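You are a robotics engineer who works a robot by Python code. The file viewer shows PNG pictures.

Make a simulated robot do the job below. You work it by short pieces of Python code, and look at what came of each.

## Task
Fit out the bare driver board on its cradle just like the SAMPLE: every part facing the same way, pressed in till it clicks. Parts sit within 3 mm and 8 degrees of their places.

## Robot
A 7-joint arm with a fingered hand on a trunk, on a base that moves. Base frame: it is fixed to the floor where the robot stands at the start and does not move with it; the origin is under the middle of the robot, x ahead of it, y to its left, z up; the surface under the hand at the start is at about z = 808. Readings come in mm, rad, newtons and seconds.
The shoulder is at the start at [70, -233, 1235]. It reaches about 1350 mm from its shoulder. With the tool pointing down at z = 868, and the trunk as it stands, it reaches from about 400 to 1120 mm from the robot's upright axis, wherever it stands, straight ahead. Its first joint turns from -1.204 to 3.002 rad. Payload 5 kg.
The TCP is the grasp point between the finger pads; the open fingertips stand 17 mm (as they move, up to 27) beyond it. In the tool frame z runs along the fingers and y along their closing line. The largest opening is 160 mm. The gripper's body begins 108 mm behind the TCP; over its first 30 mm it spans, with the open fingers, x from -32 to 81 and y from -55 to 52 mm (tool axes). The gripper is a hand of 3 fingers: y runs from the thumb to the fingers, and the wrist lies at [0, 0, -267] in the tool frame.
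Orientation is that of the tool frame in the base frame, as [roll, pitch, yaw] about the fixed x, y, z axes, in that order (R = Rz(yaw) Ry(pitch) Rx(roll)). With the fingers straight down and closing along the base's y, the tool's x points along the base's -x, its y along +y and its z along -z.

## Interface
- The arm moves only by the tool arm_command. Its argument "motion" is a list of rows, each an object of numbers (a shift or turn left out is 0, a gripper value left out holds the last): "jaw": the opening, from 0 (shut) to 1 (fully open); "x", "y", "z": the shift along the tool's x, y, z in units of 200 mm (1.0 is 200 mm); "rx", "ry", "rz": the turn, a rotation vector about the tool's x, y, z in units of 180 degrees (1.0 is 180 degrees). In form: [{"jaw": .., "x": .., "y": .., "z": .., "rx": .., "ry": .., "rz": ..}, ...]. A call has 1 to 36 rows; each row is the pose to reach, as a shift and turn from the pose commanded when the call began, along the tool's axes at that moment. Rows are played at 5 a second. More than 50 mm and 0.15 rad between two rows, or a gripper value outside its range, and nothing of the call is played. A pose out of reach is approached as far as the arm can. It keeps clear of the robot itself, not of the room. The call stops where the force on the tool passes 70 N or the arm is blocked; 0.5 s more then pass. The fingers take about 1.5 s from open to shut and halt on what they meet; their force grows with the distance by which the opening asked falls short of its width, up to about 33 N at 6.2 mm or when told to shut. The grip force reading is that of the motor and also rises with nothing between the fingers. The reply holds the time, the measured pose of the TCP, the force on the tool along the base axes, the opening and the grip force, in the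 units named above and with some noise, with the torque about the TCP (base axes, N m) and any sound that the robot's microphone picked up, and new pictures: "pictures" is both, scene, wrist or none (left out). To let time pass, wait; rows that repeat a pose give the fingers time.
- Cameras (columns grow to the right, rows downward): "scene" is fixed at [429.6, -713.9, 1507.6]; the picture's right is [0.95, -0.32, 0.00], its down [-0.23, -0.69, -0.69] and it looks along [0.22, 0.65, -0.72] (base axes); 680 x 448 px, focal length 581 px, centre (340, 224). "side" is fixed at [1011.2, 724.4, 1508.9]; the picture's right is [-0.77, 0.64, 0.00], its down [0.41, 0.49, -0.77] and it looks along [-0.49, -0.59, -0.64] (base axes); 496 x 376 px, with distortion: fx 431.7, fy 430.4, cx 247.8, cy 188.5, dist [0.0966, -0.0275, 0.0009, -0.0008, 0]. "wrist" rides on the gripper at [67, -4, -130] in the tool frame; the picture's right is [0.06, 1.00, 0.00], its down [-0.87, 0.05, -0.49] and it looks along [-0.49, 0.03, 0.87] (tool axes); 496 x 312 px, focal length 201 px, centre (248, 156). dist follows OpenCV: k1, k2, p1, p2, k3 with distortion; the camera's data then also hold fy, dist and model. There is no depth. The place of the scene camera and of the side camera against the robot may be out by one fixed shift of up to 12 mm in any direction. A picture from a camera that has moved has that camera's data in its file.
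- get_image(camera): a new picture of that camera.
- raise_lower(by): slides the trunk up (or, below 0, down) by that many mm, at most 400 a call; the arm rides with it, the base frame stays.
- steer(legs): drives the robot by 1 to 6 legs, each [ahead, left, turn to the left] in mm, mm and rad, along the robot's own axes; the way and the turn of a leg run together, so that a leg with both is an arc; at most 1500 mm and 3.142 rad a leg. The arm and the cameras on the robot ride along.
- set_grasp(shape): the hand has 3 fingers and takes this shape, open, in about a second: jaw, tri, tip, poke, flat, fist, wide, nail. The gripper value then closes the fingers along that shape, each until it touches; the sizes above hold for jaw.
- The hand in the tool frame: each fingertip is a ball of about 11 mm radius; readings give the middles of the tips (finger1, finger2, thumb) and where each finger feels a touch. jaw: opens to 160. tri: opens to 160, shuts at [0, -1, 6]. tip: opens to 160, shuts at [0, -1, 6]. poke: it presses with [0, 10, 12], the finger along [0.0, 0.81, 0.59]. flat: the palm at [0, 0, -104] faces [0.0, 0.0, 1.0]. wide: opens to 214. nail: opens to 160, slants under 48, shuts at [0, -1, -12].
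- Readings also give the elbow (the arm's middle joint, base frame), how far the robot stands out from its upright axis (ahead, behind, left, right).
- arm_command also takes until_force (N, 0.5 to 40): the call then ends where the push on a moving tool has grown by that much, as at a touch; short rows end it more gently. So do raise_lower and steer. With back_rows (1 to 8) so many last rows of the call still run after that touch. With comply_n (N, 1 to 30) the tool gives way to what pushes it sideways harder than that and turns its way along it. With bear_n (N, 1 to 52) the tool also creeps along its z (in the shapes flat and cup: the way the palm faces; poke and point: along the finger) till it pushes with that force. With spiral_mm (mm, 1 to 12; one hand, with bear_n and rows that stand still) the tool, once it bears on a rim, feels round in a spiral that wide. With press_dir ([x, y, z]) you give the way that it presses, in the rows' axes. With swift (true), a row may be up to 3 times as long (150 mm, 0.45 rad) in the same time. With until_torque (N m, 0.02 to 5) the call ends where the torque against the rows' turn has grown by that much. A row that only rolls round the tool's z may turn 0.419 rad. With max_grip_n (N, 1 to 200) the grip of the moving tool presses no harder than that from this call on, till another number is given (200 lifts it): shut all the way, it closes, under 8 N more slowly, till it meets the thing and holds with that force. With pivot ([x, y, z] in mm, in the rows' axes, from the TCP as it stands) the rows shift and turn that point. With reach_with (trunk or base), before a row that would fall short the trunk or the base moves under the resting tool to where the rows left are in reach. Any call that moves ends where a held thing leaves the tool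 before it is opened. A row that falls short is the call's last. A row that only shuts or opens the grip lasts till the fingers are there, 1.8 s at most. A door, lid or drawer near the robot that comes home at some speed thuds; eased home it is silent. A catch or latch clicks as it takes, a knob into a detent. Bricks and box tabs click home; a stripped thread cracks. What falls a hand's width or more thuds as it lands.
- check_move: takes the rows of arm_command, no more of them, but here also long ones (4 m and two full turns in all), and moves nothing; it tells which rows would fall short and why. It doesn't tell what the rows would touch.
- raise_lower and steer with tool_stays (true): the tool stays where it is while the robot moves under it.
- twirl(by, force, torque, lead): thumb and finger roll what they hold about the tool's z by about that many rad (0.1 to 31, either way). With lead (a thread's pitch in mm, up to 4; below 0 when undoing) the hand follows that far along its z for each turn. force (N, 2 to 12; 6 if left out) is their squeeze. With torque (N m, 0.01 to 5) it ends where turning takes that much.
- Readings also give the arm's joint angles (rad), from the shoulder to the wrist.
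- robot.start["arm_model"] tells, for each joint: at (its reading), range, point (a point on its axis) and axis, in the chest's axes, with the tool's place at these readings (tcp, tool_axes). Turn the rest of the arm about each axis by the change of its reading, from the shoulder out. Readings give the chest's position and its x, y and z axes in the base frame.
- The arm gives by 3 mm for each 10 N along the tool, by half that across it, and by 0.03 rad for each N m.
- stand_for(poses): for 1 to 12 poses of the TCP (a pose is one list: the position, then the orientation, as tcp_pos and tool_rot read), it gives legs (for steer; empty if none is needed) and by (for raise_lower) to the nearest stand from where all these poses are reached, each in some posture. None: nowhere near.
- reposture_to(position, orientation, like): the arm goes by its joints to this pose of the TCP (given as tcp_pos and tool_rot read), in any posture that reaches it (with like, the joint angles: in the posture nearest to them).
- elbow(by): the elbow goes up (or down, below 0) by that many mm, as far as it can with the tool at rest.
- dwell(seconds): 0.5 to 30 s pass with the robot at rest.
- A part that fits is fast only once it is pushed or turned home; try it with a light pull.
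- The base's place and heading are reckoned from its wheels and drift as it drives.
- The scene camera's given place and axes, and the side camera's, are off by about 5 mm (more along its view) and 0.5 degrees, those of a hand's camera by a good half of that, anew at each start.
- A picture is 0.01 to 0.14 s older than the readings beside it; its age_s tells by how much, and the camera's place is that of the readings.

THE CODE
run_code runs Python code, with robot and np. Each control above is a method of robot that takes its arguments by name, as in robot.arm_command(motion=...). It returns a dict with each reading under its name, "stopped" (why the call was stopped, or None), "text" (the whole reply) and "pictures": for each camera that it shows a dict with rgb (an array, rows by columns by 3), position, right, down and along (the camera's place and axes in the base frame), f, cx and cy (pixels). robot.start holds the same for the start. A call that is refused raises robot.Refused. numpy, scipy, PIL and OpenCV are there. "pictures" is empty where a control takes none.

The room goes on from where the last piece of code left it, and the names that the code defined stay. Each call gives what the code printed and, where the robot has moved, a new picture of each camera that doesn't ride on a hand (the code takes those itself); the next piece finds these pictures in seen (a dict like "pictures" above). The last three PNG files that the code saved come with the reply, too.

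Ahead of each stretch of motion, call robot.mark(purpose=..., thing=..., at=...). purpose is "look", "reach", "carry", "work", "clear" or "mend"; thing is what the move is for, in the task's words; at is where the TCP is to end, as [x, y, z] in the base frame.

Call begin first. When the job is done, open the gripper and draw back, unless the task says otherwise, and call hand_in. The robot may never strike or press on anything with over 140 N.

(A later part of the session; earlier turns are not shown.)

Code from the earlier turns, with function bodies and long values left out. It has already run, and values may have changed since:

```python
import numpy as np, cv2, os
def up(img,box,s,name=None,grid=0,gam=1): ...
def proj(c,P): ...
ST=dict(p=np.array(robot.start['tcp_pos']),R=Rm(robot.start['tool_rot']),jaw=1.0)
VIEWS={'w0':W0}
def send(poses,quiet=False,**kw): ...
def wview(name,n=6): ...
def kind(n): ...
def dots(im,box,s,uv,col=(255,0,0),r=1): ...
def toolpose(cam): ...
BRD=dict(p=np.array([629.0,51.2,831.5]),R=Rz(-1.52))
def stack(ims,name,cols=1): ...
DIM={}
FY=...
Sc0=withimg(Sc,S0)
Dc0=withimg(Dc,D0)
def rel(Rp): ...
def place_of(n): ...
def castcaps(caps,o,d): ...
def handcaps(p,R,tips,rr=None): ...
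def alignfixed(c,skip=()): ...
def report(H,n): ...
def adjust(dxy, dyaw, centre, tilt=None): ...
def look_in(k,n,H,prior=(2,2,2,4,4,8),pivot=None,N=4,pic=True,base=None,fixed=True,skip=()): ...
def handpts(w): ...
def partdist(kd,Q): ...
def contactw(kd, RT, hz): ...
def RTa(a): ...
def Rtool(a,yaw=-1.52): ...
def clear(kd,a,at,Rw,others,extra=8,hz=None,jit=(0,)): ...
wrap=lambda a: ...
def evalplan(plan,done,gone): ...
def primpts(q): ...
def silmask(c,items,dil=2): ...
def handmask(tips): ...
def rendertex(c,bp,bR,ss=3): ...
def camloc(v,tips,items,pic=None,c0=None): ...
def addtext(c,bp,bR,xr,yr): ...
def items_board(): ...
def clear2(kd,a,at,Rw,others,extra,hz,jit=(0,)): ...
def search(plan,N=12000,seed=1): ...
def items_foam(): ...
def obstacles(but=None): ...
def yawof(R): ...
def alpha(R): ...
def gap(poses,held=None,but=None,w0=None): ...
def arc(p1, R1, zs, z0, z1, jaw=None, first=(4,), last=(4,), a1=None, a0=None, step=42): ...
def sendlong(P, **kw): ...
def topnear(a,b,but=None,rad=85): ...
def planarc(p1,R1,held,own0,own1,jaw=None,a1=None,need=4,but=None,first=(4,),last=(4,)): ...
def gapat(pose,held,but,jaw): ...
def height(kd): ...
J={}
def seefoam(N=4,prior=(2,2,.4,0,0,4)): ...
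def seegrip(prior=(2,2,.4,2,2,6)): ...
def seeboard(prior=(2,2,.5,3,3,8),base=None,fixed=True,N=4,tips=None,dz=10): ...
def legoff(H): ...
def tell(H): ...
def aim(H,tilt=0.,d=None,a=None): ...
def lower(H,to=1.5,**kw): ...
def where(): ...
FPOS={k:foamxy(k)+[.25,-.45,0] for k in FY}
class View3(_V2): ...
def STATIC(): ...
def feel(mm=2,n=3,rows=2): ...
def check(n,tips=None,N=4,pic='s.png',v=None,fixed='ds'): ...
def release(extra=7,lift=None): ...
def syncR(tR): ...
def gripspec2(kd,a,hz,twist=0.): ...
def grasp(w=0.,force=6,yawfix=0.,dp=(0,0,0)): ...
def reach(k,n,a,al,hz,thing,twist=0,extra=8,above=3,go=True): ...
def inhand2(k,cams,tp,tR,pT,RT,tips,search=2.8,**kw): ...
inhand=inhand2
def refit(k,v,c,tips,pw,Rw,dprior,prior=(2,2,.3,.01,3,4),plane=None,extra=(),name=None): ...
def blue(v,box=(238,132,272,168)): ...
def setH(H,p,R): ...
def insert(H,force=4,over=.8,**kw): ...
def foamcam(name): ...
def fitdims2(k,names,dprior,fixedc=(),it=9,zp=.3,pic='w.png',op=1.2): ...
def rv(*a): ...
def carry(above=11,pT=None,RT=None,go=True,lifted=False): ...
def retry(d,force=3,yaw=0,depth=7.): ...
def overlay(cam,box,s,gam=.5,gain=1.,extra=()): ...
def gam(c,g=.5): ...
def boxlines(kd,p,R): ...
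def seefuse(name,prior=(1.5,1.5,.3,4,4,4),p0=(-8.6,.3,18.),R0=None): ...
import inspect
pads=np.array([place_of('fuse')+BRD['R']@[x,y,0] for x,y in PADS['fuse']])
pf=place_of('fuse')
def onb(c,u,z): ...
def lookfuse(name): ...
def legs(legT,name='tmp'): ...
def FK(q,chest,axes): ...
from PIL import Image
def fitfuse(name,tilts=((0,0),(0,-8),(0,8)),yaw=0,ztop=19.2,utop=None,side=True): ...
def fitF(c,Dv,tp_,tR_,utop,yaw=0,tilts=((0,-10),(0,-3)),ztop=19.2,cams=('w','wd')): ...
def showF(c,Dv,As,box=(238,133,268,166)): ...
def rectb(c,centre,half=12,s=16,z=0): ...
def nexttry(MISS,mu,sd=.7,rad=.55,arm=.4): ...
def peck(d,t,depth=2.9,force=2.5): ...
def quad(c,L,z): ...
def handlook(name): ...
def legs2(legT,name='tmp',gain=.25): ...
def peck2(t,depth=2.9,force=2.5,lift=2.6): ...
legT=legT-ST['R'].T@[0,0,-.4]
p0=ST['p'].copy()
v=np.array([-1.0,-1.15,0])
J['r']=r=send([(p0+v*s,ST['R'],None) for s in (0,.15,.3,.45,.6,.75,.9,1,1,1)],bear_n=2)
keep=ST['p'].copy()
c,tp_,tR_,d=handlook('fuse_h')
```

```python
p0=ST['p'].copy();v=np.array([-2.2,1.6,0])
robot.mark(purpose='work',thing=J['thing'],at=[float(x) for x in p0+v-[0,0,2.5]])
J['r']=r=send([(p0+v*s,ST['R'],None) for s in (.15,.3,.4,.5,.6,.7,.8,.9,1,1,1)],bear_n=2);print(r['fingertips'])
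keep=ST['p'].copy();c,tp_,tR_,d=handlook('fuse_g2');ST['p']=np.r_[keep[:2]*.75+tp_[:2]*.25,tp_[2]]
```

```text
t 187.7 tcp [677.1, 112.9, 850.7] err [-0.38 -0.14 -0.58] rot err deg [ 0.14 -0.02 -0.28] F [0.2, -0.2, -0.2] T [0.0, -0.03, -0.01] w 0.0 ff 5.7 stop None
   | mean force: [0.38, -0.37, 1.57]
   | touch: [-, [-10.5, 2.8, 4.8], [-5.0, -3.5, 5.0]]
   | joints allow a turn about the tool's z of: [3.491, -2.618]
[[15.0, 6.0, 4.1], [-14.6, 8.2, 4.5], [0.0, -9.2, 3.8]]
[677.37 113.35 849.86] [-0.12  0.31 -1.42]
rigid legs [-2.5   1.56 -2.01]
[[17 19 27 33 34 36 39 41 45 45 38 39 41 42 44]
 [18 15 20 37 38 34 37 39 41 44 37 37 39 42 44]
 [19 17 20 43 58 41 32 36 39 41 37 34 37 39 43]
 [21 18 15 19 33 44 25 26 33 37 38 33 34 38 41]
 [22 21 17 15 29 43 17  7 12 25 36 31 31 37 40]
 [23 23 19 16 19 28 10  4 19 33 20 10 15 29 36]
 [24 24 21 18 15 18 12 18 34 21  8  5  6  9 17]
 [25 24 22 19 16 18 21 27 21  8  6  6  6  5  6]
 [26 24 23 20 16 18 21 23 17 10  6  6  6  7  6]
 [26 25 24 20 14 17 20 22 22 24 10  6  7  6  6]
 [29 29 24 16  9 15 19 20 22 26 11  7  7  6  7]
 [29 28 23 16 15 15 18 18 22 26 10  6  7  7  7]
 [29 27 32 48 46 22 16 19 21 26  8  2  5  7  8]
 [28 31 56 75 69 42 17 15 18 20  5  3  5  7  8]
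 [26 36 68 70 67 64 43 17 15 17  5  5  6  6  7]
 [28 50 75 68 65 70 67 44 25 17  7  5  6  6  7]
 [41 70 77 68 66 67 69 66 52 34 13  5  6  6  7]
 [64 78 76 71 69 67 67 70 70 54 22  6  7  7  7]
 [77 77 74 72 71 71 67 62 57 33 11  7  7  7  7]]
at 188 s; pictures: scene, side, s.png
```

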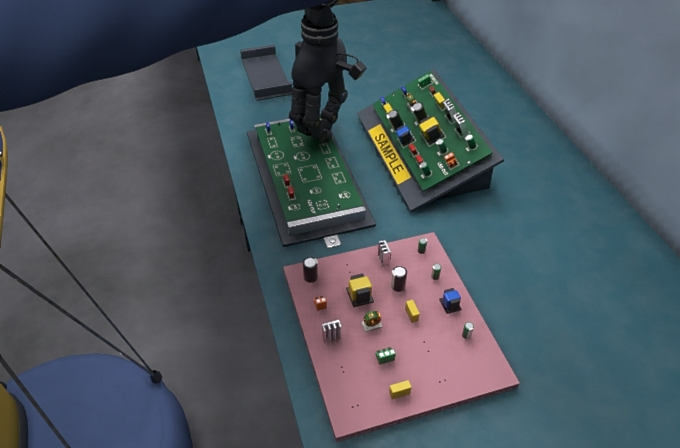

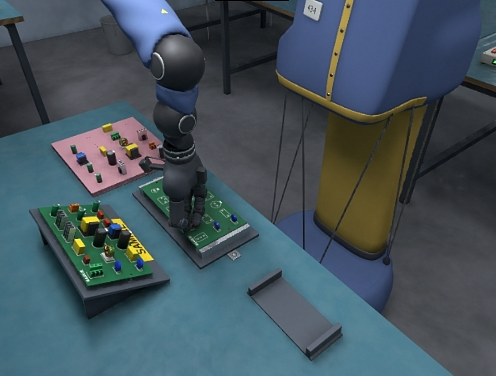

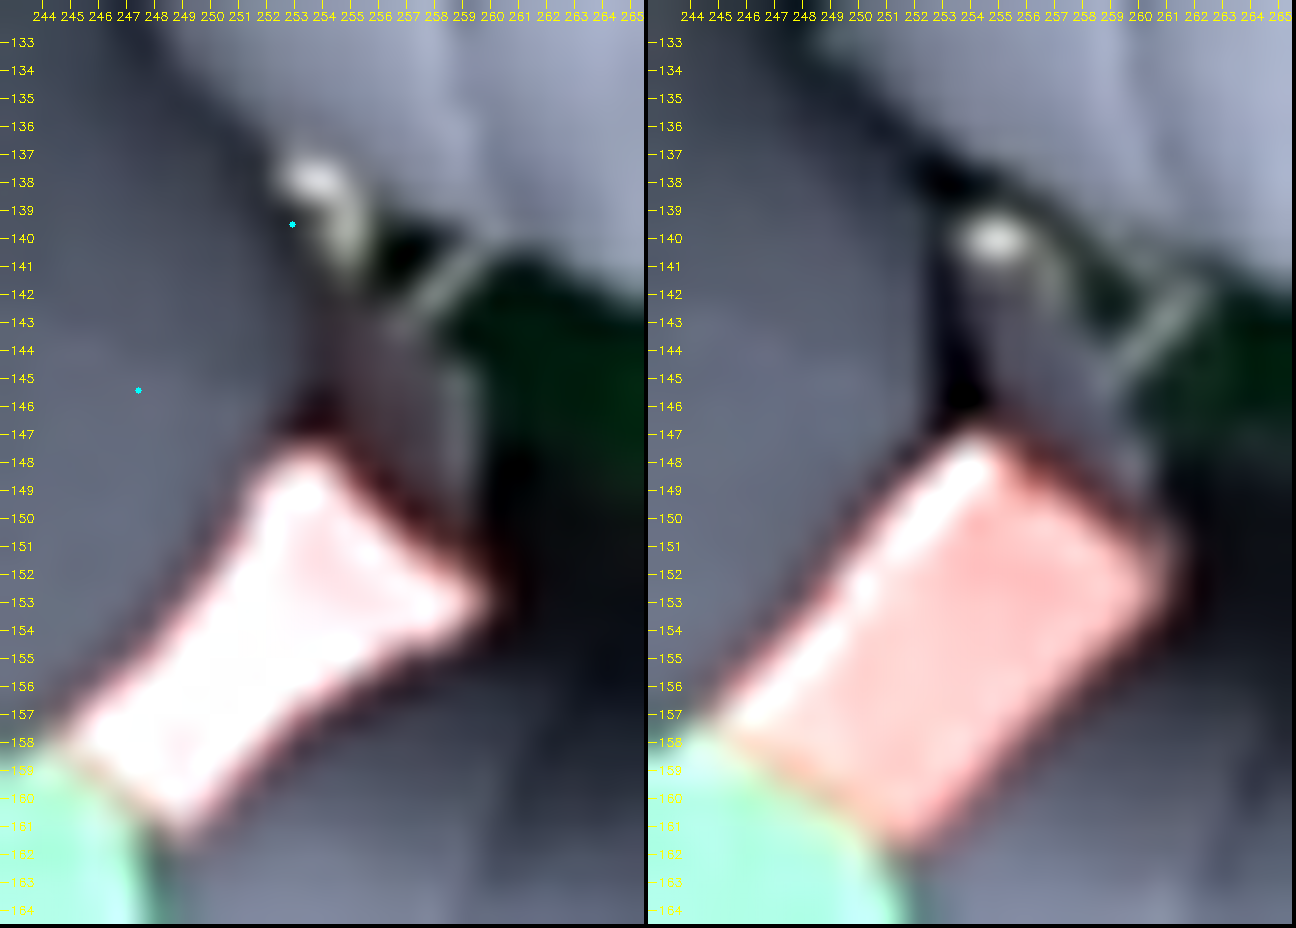

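```python
p=ST['p']+[.3,-.3,0]
J['r']=r=send([(p-[0,0,z],ST['R'],None) for z in (.6,1.2,1.8,2.4)],until_force=2.5);print(r['fingertips'])
keep=ST['p'].copy();c,Dv,tp_,tR_=fitfuse('fuse_f2');print(BRD['R'].T@(tp_+tR_@legT-pf));ST['p']=np.r_[keep[:2]*.75+tp_[:2]*.25,tp_[2]]
```

```text
t 188.7 tcp [678.0, 112.7, 850.0] err [ 0.24 -0.12  2.54] rot err deg [ 0.2  -0.11 -0.27] F [-0.4, 0.2, 0.1] T [0.03, -0.02, -0.04] w 0.0 ff 5.8 stop stopped in row 2: the force on the tool changed by as much as was asked; the commanded pose now lies on the row's line, as far along as the tool got
   | touch: [-, [-9.8, 4.1, 5.3], [-5.2, -4.3, 8.5]]
   | joints allow a turn about the tool's z of: [3.491, -2.618]
   | stopped in row 2: the force on the tool changed by as much as was asked; the commanded pose now lies on the row's line, as far along as the tool got
[[15.0, 6.0, 4.1], [-14.7, 9.2, 6.7], [-0.3, -9.0, 3.9]]
[677.31 113.01 849.18] [-0.45  0.19  1.72]
[-2.55  1.23 -2.69]
at 189 s; pictures: scene, side, s.png
```

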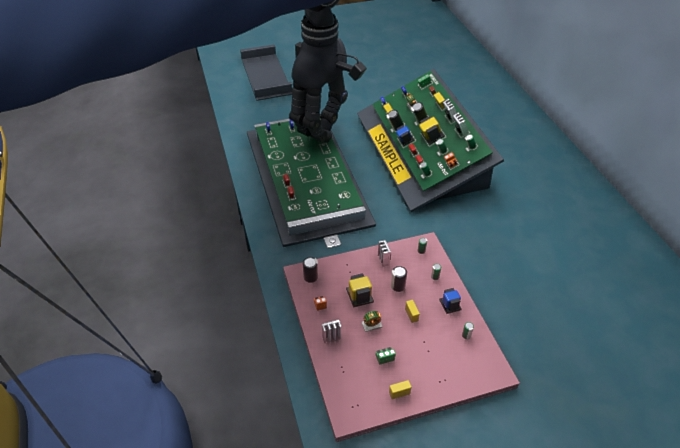

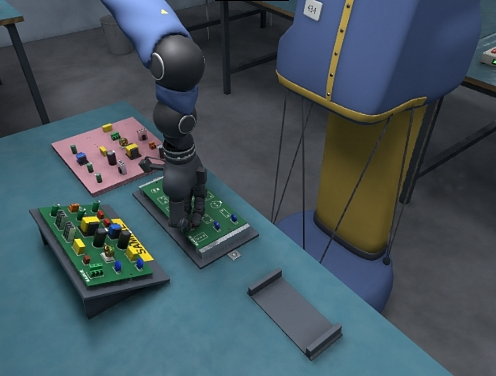

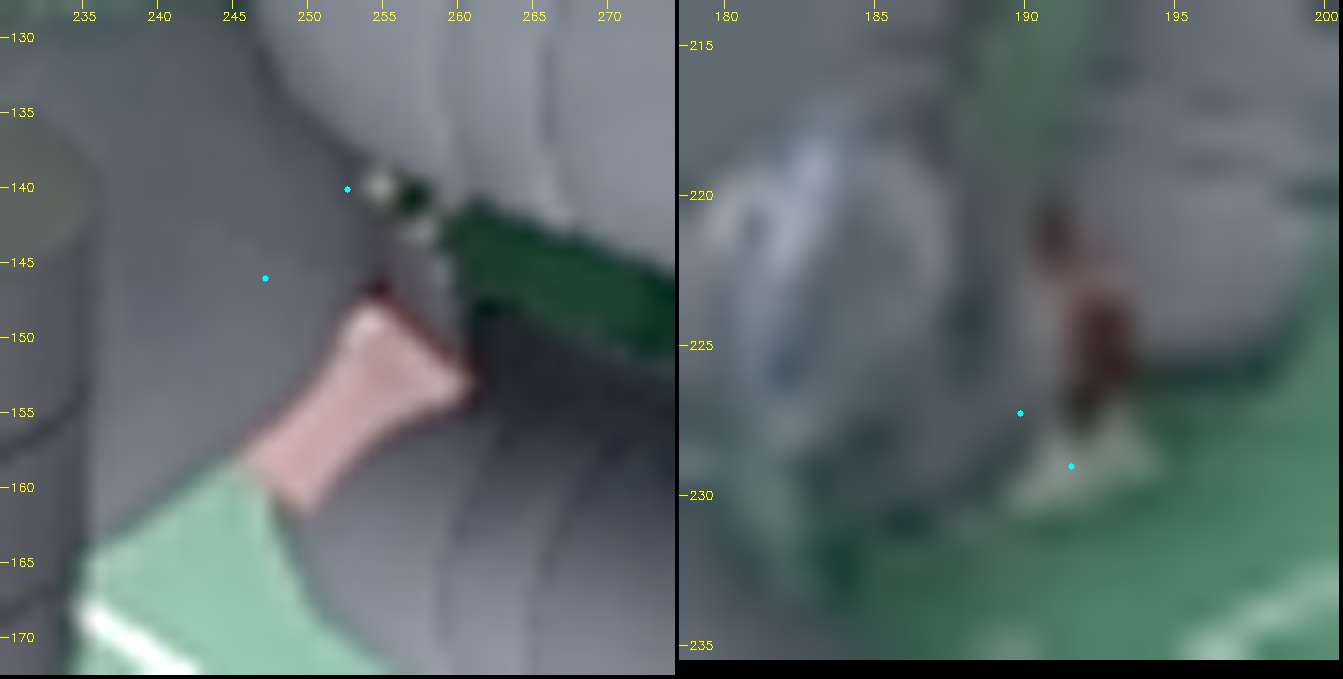

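```python
p0=ST['p'].copy();robot.mark(purpose='mend',thing=J['thing'],at=[float(x) for x in p0+[1.,-.4,3]])
J['r']=send([(p0+[0,0,.8],ST['R'],5.5/160),(p0+[.3,-.1,1.6],ST['R'],None),(p0+[.7,-.3,2.4],ST['R'],None),(p0+[1.,-.4,3.],ST['R'],None)]);print(J['r']['fingertips'])
c,Dv,tp_,tR_=fitfuse('fuse_e');Image.open('s.png').save('t.png')
box=(241,131,266,167);a=np.clip((c['rgbf']-3)*4,0,255);im=up(a,box,28,None,1,1);dots(im,box,28,proj(c,pads),(0,255,255),3);stack([im],'s.png',1)
```

```text
t 190.2 tcp [679.8, 111.5, 851.9] err [ 1.16 -0.97 -0.28] rot err deg [ 0.14 -0.02 -0.28] F [0.1, -0.1, -0.2] T [0.0, -0.03, 0.01] w 5.8 ff 0.0 stop None
   | joints allow a turn about the tool's z of: [3.491, -2.618]
[[14.6, 12.3, 6.2], [-14.5, 12.8, 6.1], [0.2, -14.3, 5.1]]
[678.99 112.06 851.85] [ 0.34 -0.41 -0.33]
at 190 s; pictures: scene, side, t.png, s.png
```

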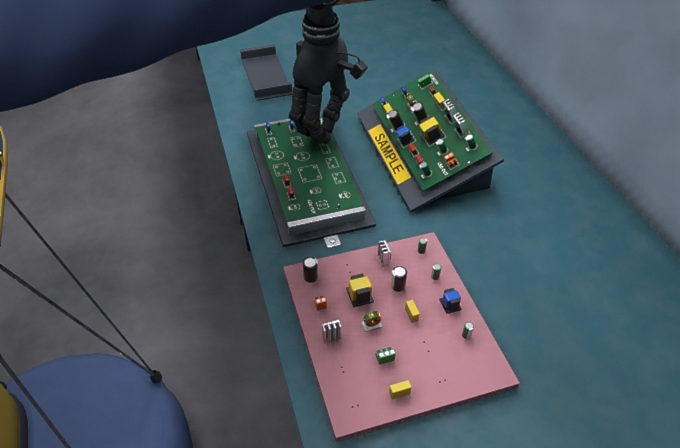

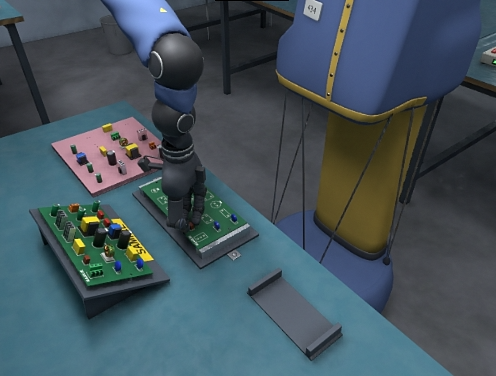

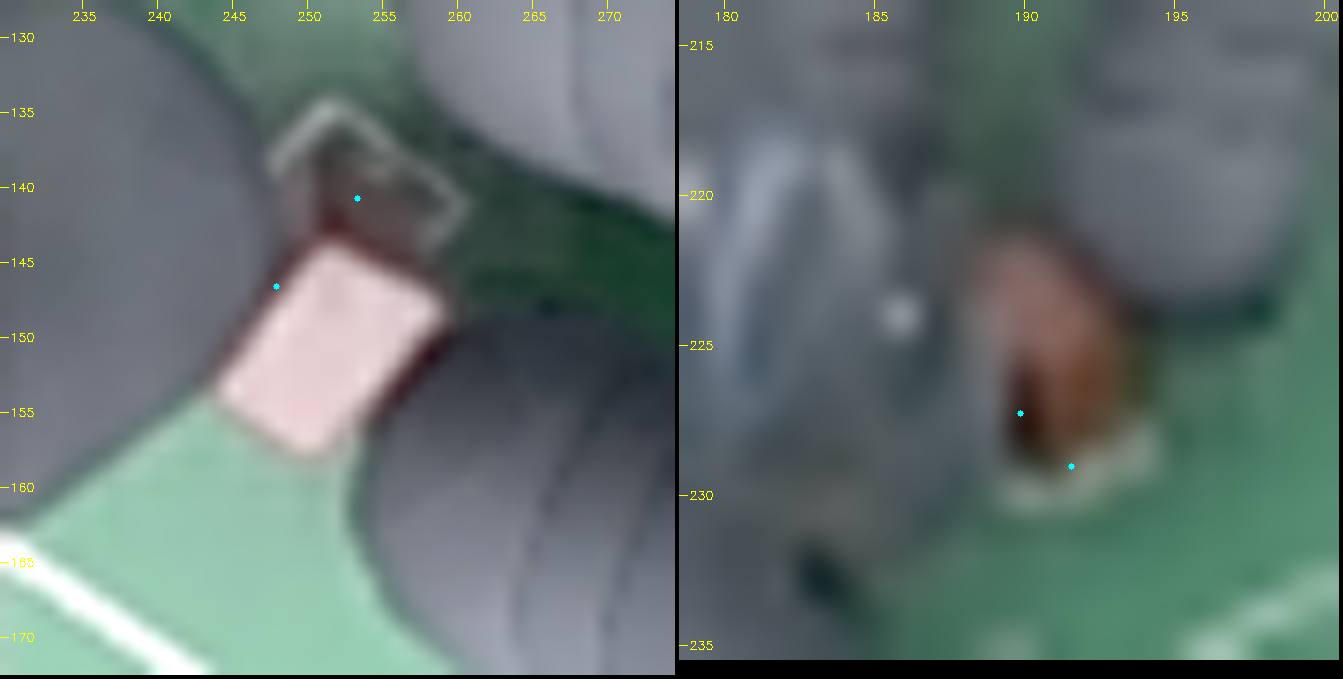

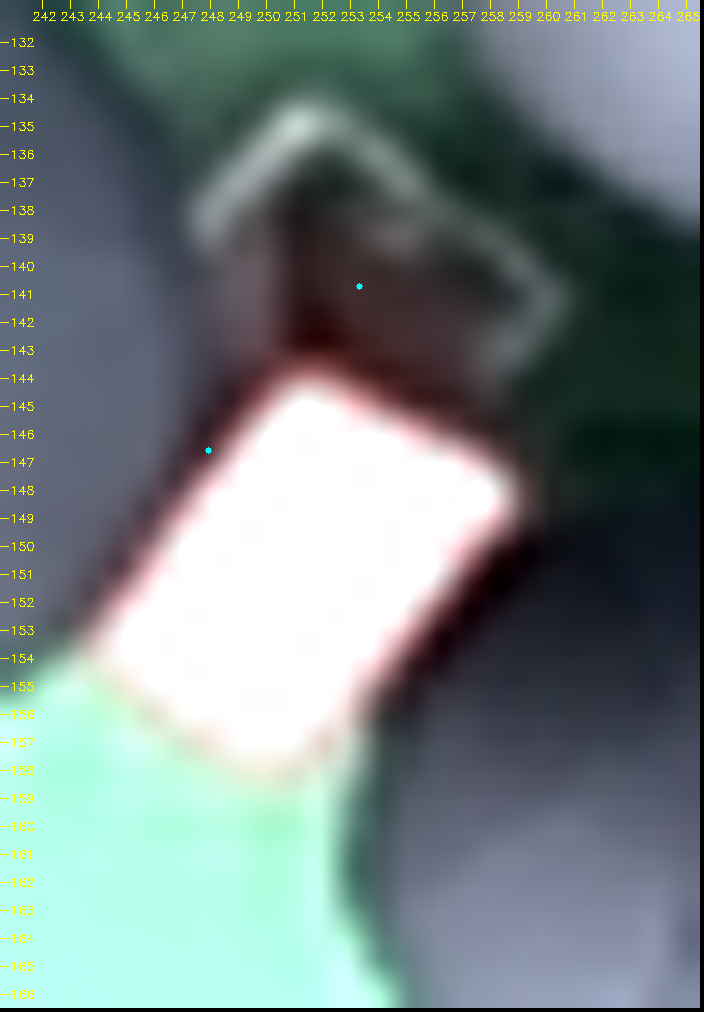

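```python
for z in (11.5,12.9,14,15):
    Q_=np.array([onb(c,u,z) for u in [(251.2,143.2),(259.2,147.8),(250.7,158.9),(243.4,154.2)]]);print(z,Q_.mean(0),np.linalg.norm(Q_[0]-Q_[3]),np.linalg.norm(Q_[0]-Q_[1]))
for z in (0,1,2,3):print(z,[np.round(onb(c,u,z)[:2],2) for u in [(250.6,137.6),(254.5,139.9),(258.2,142.3)]])
tips_=J['r']['fingertips'];out=[]
for zb in (0,1,2):
    A=inhand('fuse',[gam(c),gam(Dv)],tp_,tR_,tR_.T@(pf+[0,0,zb]-tp_),tR_.T@BRD['R'],tips_,prior=(.3,.3,1.5,4,4,6),pivot=(0,0,-1),plane=(BRD['p'],BRD['R']),search=0,margin=2,tprior=.7);A.update(tp=tp_,tR=tR_);print(A['e'],BRD['R'].T@(A['pw']-pf),legoff(A)[1]);out.append(A)
showF(c,Dv,[out[0],out[2]],box=(238,131,268,164))
```

```text
11.5 [-0.63  0.82 11.5 ] 11.417830231752022 7.521018716834213
12.9 [-0.11  0.3  12.9 ] 11.304422779624089 7.446316295028039
14 [ 0.3  -0.11 14.  ] 11.215316924380696 7.387621535037602
15 [ 0.67 -0.48 15.  ] 11.13431160143219 7.334262662319004
0 [array([ 3.61, -4.23]), array([-0.25, -4.7 ]), array([-4.09, -5.  ])]
1 [array([ 3.93, -4.54]), array([ 0.09, -5.01]), array([-3.72, -5.31])]
2 [array([ 4.24, -4.85]), array([ 0.43, -5.31]), array([-3.36, -5.61])]
3 [array([ 4.56, -5.16]), array([ 0.77, -5.62]), array([-2.99, -5.92])]
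3.455735591104134 [ 0.05 -0.15  1.6 ] [0.13 1.57 5.73]
3.428923995802403 [ 0.1  -0.08  2.12] [1.56 2.35 5.38]
3.4126692884001435 [ 0.07 -0.07  2.12] [1.96 3.08 4.55]
at 190 s; pictures: s.png
```

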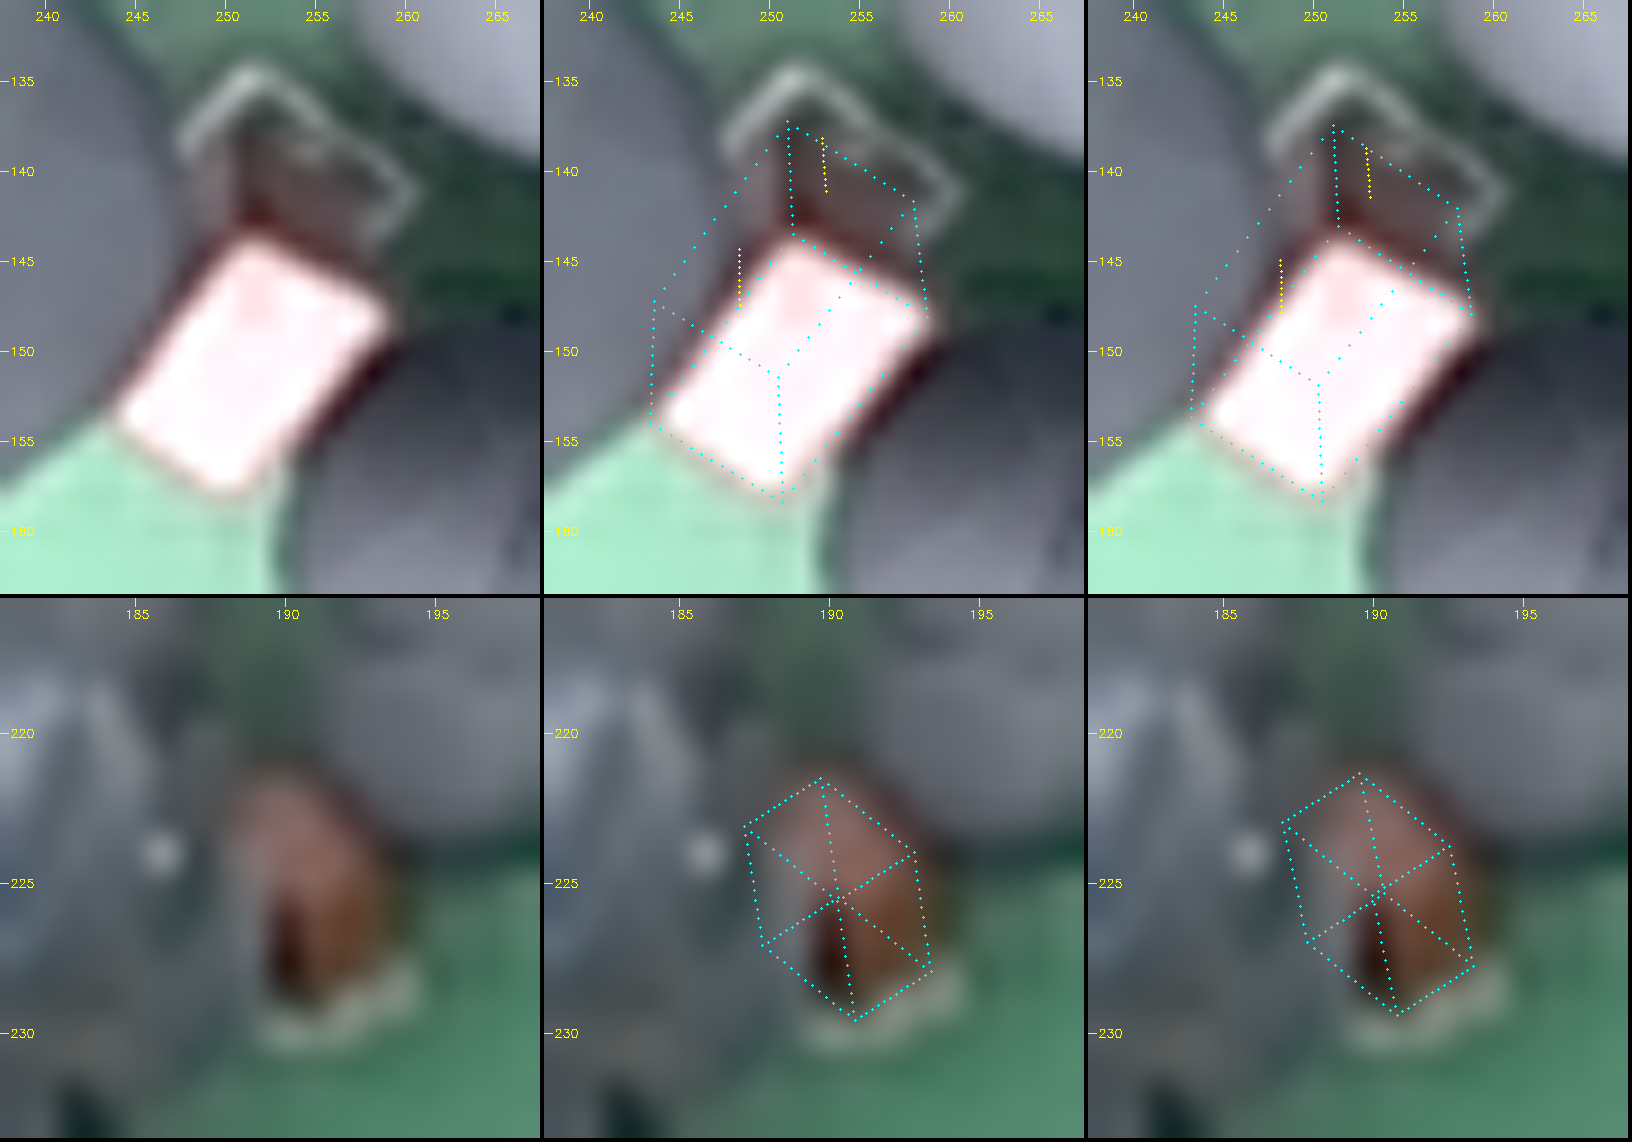

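```python
p=pf+BRD['R']@[.4,-.2,0]-ST['R']@[-8,.3,0];p[2]=852.9
robot.mark(purpose='work',thing=J['thing'],at=[float(x) for x in p-[0,0,3]])
J['r']=r=send([(p,ST['R'],None),(p,ST['R'],0.),(p,ST['R'],0.)],max_grip_n=6);print(r['fingertips'])
J['r']=r=send([(p-[0,0,z],ST['R'],None) for z in (1,2,3,4,5)],until_force=5);print(r['fingertips'])
c,Dv,tp_,tR_=fitfuse('fuse_d')
```

```text
t 191.5 tcp [680.7, 112.1, 854.5] err [0.69 0.54 1.6 ] rot err deg [ 0.14 -0.02 -0.28] F [0.4, 0.1, 0.1] T [-0.01, -0.01, 0.04] w 0.6 ff 5.9 stop None
   | mean force: [0.38, 0.13, -0.26]
   | touch: [-, [-10.3, 4.4, 6.6], [-6.4, -2.4, 7.3]]
   | joints allow a turn about the tool's z of: [3.491, -2.618]
[[15.3, 6.2, 5.3], [-14.7, 11.3, 5.6], [-0.4, -9.6, 3.7]]
t 193.2 tcp [680.9, 111.6, 852.1] err [0.89 0.04 4.2 ] rot err deg [ 0.23  0.05 -0.28] F [-0.1, 1.7, 1.5] T [-0.01, 0.01, -0.01] w 1.0 ff 6.0 stop stopped in row 5: the force on the tool changed by as much as was asked; the commanded pose now lies on the row's line, as far along as the tool got
   | touch: [-, [-9.6, 4.0, 6.2], [-6.2, -3.3, 6.0]]
   | joints allow a turn about the tool's z of: [3.491, -2.618]
   | heard: snap
   | stopped in row 5: the force on the tool changed by as much as was asked; the commanded pose now lies on the row's line, as far along as the tool got
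[[15.3, 6.2, 5.3], [-14.7, 11.3, 5.6], [-0.4, -9.6, 3.7]]
[679.42 112.01 850.8 ] [-0.6   0.45  2.9 ]
at 193 s; pictures: scene, side, s.png
```

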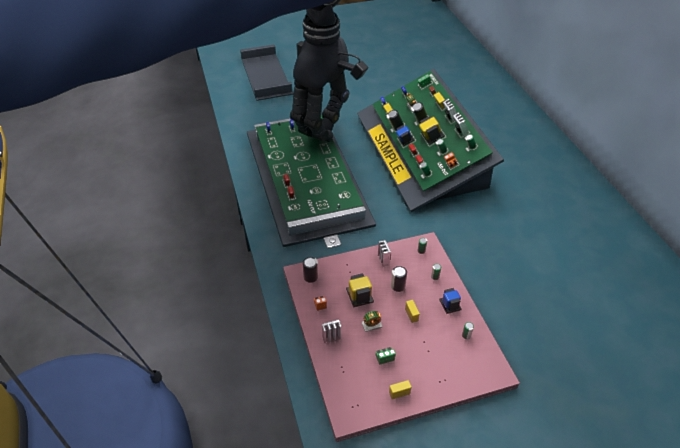

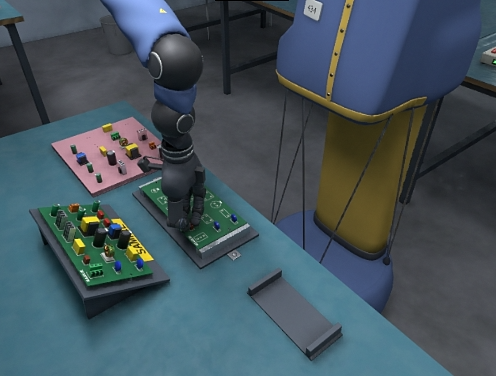

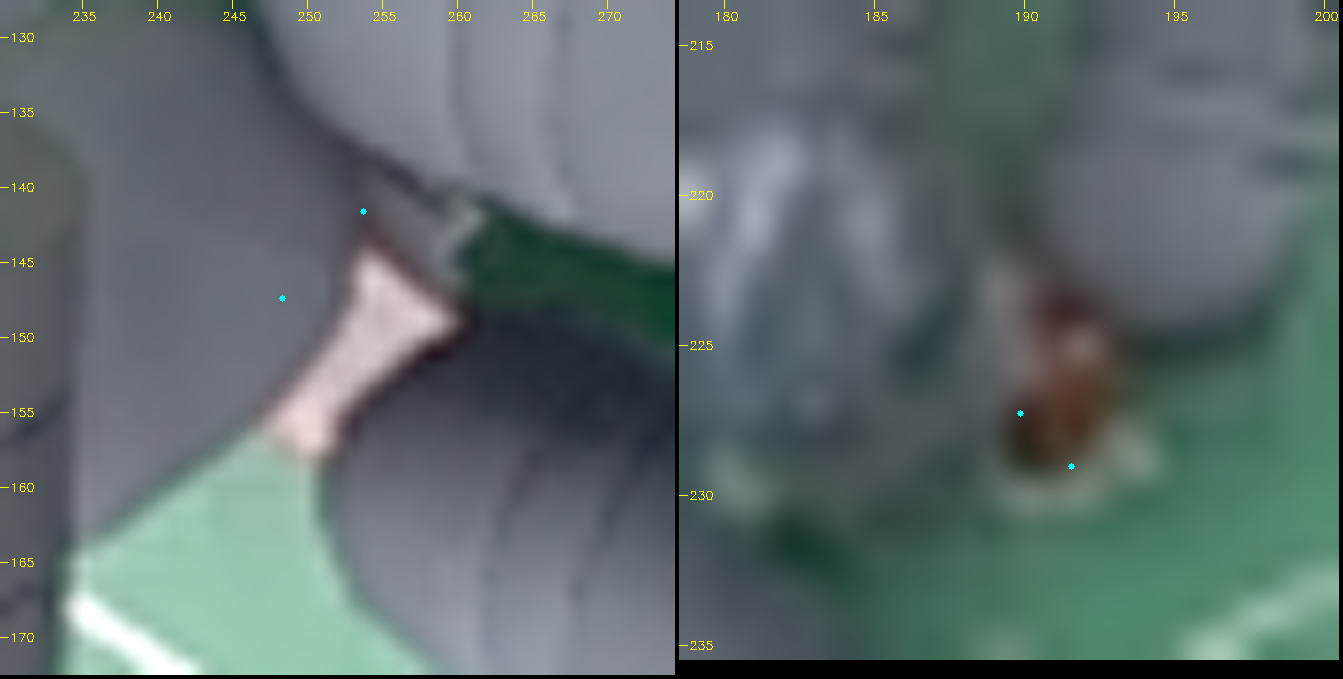

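```python
release(extra=7,lift=22)
G=check('fuse',N=8)
c,msg=camloc(VIEWS['fuse_c'],J['r']['fingertips'],items_board())
box=(232,115,272,155);im=up(c['rgbf']*1.8,box,18,None,2,.7);i2=im.copy();dots(i2,box,18,proj(c,boxlines('fuse',pf,BRD['R'])),(0,255,255),1);stack([im,i2],'t.png',2)
```

```text
t 195.4 tcp [679.5, 112.2, 874.2] err [0.08 0.19 1.4 ] rot err deg [ 0.2  -0.11 -0.27] F [-0.6, 0.1, -0.2] T [-0.02, 0.02, 0.03] w 10.9 ff 0.0 stop None
   | joints allow a turn about the tool's z of: [3.491, -2.618]
shift [-0.06  1.47 -0.42] turn [-0.09  0.08  0.28] sd [0.03 0.02 0.08] n 12744 ncc 0.93
SEAT fuse [ 0.04 -0.34  0.02] [-1.2  -0.09 -1.35] e 2.2
at 195 s; pictures: scene, side, s.png, t.png
```

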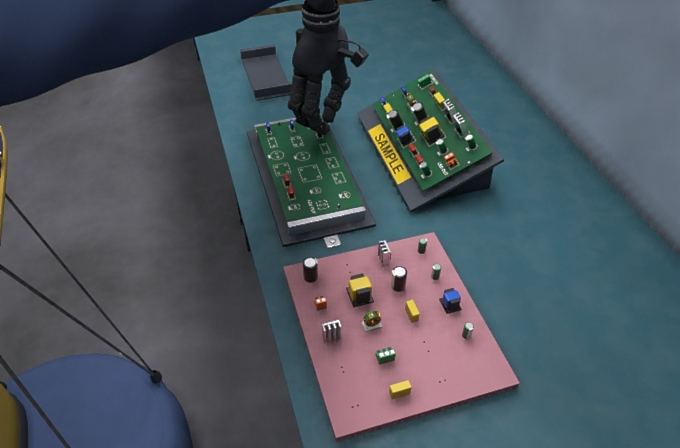

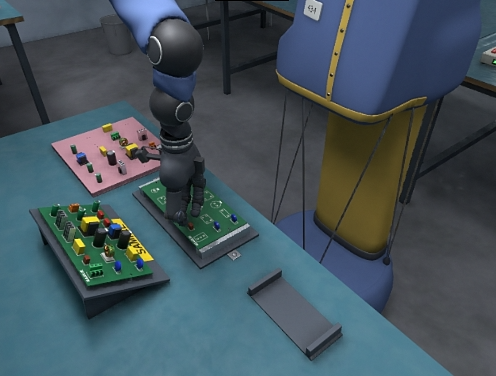

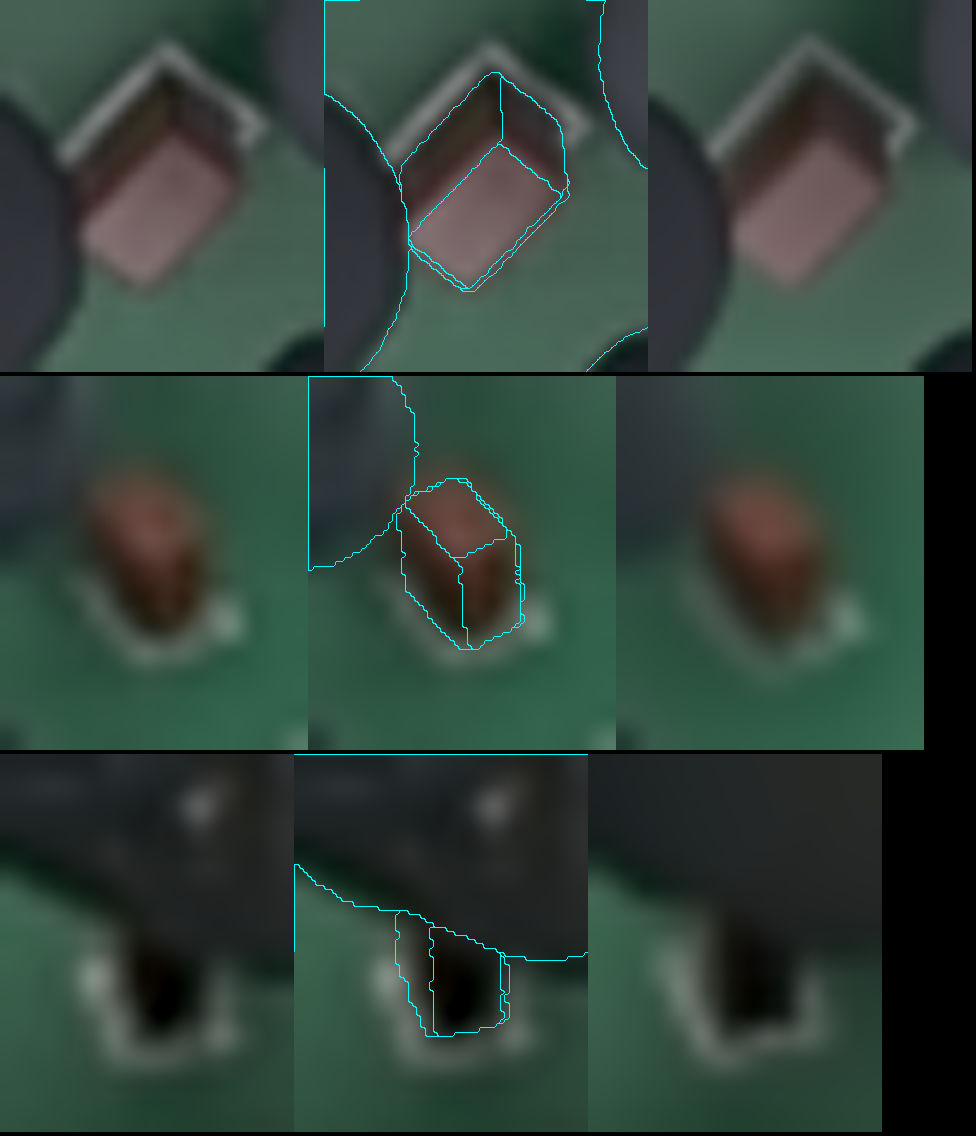

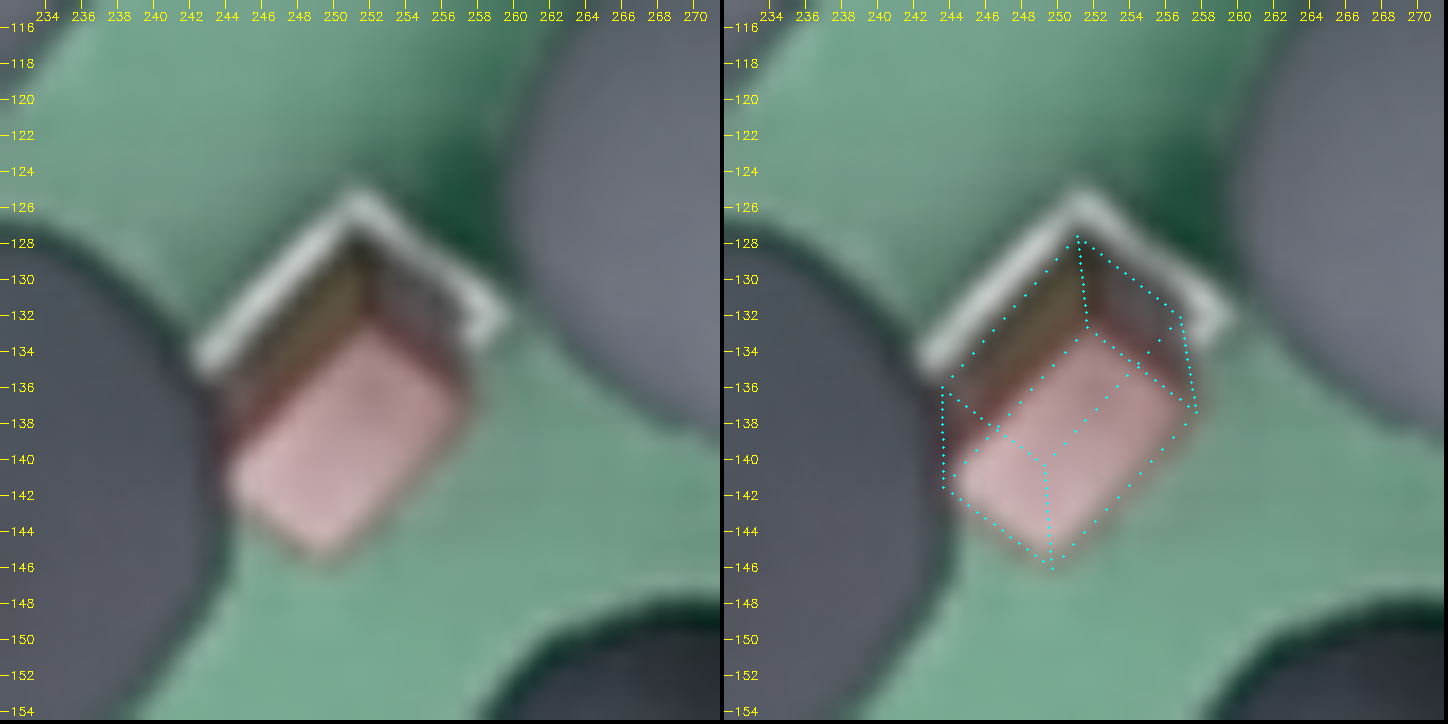

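```python
import linecache
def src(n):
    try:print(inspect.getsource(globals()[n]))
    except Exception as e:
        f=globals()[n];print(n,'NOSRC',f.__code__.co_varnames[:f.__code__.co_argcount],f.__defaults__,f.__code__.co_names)
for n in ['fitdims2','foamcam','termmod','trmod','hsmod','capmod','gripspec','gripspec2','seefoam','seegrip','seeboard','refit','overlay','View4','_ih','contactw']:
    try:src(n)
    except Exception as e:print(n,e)
print(DIM);print(FY);print({k:np.round(v,1).tolist() for k,v in FPOS.items()})
```

```text
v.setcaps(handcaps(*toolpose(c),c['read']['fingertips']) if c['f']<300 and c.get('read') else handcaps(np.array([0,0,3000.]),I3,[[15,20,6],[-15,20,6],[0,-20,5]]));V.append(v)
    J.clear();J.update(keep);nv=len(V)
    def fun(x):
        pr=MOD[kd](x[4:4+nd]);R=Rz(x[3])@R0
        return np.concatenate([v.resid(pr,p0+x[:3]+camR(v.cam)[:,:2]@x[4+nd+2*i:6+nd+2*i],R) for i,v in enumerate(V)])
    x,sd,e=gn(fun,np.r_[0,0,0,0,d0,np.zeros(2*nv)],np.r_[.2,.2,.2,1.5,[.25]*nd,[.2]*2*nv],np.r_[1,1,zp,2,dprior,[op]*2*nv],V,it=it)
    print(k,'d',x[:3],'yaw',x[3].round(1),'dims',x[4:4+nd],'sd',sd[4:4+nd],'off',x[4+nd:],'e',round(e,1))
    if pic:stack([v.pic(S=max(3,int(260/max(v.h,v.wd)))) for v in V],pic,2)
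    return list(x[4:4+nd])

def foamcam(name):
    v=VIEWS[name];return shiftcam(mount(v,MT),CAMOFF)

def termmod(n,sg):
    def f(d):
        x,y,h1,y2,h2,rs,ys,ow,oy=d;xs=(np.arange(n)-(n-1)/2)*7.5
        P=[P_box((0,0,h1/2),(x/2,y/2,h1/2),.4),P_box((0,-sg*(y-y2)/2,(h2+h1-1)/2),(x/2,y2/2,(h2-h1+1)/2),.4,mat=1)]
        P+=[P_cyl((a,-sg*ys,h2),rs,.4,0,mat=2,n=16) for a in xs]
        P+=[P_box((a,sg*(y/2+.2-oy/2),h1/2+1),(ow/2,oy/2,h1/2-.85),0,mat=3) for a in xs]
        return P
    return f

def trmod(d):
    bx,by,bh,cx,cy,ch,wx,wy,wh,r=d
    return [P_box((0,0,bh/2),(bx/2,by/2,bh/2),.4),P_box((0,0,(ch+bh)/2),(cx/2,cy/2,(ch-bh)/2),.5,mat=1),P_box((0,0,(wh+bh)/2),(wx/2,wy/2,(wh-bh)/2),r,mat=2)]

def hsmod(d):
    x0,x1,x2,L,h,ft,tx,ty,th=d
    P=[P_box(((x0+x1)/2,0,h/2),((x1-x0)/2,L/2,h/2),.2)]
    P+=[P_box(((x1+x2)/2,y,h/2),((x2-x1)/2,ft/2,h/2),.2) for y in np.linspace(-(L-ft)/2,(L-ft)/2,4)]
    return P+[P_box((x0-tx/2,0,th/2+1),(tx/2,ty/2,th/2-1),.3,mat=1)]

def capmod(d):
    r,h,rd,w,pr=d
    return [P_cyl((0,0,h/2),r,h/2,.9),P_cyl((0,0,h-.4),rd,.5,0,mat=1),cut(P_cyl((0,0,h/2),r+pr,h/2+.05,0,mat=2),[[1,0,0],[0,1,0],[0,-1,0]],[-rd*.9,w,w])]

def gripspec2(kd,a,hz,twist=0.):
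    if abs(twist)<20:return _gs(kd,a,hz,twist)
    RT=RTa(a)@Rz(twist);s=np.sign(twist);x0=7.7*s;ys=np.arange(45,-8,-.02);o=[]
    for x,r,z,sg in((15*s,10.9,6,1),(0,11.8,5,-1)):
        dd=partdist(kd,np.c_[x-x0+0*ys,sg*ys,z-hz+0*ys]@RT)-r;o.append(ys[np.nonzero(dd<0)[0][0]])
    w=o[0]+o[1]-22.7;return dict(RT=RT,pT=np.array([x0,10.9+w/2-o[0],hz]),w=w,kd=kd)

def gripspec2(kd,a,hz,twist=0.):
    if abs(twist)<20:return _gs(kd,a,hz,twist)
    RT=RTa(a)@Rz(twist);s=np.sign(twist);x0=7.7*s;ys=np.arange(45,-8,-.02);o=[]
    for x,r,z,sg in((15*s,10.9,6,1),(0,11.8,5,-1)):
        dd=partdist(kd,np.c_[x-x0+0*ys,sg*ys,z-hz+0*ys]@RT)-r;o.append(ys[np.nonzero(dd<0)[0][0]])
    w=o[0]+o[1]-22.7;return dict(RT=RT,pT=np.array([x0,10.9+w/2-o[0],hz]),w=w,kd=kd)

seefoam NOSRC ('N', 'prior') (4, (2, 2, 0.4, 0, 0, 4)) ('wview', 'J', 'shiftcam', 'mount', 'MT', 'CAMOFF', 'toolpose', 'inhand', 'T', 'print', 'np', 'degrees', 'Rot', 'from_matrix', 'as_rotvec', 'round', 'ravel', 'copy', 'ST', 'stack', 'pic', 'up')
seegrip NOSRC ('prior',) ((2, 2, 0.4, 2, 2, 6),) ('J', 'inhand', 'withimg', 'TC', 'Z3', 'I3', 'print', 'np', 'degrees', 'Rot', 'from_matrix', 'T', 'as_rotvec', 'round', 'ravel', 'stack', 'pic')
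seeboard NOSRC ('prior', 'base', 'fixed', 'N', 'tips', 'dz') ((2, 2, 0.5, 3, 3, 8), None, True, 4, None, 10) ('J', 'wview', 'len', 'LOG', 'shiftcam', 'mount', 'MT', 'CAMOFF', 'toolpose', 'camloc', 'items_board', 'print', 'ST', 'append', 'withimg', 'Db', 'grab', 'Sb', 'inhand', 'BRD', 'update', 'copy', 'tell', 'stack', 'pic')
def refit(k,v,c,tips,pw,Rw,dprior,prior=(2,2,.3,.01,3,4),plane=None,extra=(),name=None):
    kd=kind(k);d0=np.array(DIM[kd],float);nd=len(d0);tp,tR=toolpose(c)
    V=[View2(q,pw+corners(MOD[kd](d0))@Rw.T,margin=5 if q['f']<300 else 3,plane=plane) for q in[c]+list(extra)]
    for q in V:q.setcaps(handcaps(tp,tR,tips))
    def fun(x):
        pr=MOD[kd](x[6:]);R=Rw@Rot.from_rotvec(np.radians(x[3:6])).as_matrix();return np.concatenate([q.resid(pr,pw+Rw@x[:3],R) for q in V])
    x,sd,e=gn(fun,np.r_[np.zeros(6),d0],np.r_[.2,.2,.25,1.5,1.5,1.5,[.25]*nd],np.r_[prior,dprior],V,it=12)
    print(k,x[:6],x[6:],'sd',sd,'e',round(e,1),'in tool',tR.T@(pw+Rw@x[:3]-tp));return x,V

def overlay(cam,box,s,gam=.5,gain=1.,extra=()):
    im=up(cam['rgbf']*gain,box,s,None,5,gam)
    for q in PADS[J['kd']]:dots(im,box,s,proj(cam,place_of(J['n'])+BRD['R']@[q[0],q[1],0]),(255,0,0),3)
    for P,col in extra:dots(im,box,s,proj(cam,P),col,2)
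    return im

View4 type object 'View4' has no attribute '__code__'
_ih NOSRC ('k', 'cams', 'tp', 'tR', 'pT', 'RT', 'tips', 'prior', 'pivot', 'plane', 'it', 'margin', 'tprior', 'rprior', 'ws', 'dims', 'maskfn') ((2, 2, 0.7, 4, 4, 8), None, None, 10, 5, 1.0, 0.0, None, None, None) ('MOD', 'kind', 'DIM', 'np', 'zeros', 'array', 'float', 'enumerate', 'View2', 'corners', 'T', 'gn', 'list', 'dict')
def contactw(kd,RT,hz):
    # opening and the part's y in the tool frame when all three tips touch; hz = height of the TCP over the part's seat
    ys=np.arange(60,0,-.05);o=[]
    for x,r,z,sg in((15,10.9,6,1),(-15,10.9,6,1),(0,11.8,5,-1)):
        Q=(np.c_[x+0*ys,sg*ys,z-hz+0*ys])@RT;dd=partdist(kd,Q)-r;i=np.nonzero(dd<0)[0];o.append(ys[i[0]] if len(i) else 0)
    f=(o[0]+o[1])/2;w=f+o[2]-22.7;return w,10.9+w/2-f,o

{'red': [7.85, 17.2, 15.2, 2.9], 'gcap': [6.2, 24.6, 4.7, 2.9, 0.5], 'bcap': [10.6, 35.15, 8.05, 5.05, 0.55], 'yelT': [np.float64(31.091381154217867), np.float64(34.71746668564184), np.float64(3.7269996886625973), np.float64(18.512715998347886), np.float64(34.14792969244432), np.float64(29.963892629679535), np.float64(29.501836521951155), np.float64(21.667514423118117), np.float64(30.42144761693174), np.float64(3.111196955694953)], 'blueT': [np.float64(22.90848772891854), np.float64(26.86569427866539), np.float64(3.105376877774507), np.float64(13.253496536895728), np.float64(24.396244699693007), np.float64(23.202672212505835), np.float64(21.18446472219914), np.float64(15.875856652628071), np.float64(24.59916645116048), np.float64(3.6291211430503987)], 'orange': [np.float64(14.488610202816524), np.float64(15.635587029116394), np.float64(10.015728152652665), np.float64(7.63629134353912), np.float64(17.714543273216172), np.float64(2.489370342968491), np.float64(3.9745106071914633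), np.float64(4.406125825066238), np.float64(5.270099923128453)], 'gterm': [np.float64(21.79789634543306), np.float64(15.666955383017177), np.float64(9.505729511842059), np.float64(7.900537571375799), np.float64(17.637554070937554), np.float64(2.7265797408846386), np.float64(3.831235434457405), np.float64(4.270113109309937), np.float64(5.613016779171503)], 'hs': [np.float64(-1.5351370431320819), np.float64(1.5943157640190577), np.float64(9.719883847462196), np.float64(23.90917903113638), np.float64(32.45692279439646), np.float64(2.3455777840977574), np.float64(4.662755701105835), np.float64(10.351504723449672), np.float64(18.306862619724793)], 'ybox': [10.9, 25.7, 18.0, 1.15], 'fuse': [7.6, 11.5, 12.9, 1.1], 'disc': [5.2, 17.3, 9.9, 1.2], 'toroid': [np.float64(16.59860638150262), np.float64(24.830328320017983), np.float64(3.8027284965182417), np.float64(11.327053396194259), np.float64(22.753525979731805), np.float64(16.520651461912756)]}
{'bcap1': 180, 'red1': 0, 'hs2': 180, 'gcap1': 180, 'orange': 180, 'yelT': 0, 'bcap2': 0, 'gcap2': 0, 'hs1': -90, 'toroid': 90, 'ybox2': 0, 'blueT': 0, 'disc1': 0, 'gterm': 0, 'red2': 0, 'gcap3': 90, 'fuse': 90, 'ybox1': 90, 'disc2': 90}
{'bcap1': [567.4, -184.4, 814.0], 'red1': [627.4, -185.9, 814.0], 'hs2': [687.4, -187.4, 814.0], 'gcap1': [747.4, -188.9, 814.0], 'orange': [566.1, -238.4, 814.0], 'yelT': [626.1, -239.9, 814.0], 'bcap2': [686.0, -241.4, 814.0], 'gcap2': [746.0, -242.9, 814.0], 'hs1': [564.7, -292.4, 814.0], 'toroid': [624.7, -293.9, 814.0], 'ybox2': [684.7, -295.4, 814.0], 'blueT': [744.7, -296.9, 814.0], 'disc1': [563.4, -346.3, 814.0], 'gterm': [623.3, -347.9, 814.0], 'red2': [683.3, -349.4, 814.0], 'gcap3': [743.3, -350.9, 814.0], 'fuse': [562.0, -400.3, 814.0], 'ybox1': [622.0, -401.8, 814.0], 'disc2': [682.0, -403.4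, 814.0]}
at 195 s; pictures: none, as the robot has not moved
```

```python
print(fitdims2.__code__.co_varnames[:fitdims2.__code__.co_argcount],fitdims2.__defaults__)
def crops(k,names,h=32,S=7):
    ims=[]
    for nm in names:
        c=foamcam(nm);u=proj(c,FPOS[k]+[0,0,height(kind(k))/2])[0]
        if not(0<u[0]<496 and 0<u[1]<312):print(nm,'out');continue
        u=np.clip(u,[h,h],[496-h,312-h]).astype(int);ims.append(up(c['rgbf']*1.2,(u[0]-h,u[1]-h,u[0]+h,u[1]+h),S,None,10,.8))
    return ims
stack(crops('gterm',['red2_f','red2_g','disc1_f','disc2_f','fuse_f','fuse_l']),'t.png',3)
d=fitdims2('gterm',['red2_f','disc1_f','disc2_f','fuse_f'],[1]*9,[Sc0,Dc0])
```

```text
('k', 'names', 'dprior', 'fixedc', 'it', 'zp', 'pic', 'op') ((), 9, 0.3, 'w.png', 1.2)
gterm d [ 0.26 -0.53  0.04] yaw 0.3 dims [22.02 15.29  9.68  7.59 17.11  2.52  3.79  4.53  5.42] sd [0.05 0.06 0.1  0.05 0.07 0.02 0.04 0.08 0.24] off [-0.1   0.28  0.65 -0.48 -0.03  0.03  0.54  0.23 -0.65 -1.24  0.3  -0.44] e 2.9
at 195 s; pictures: t.png, w.png
```

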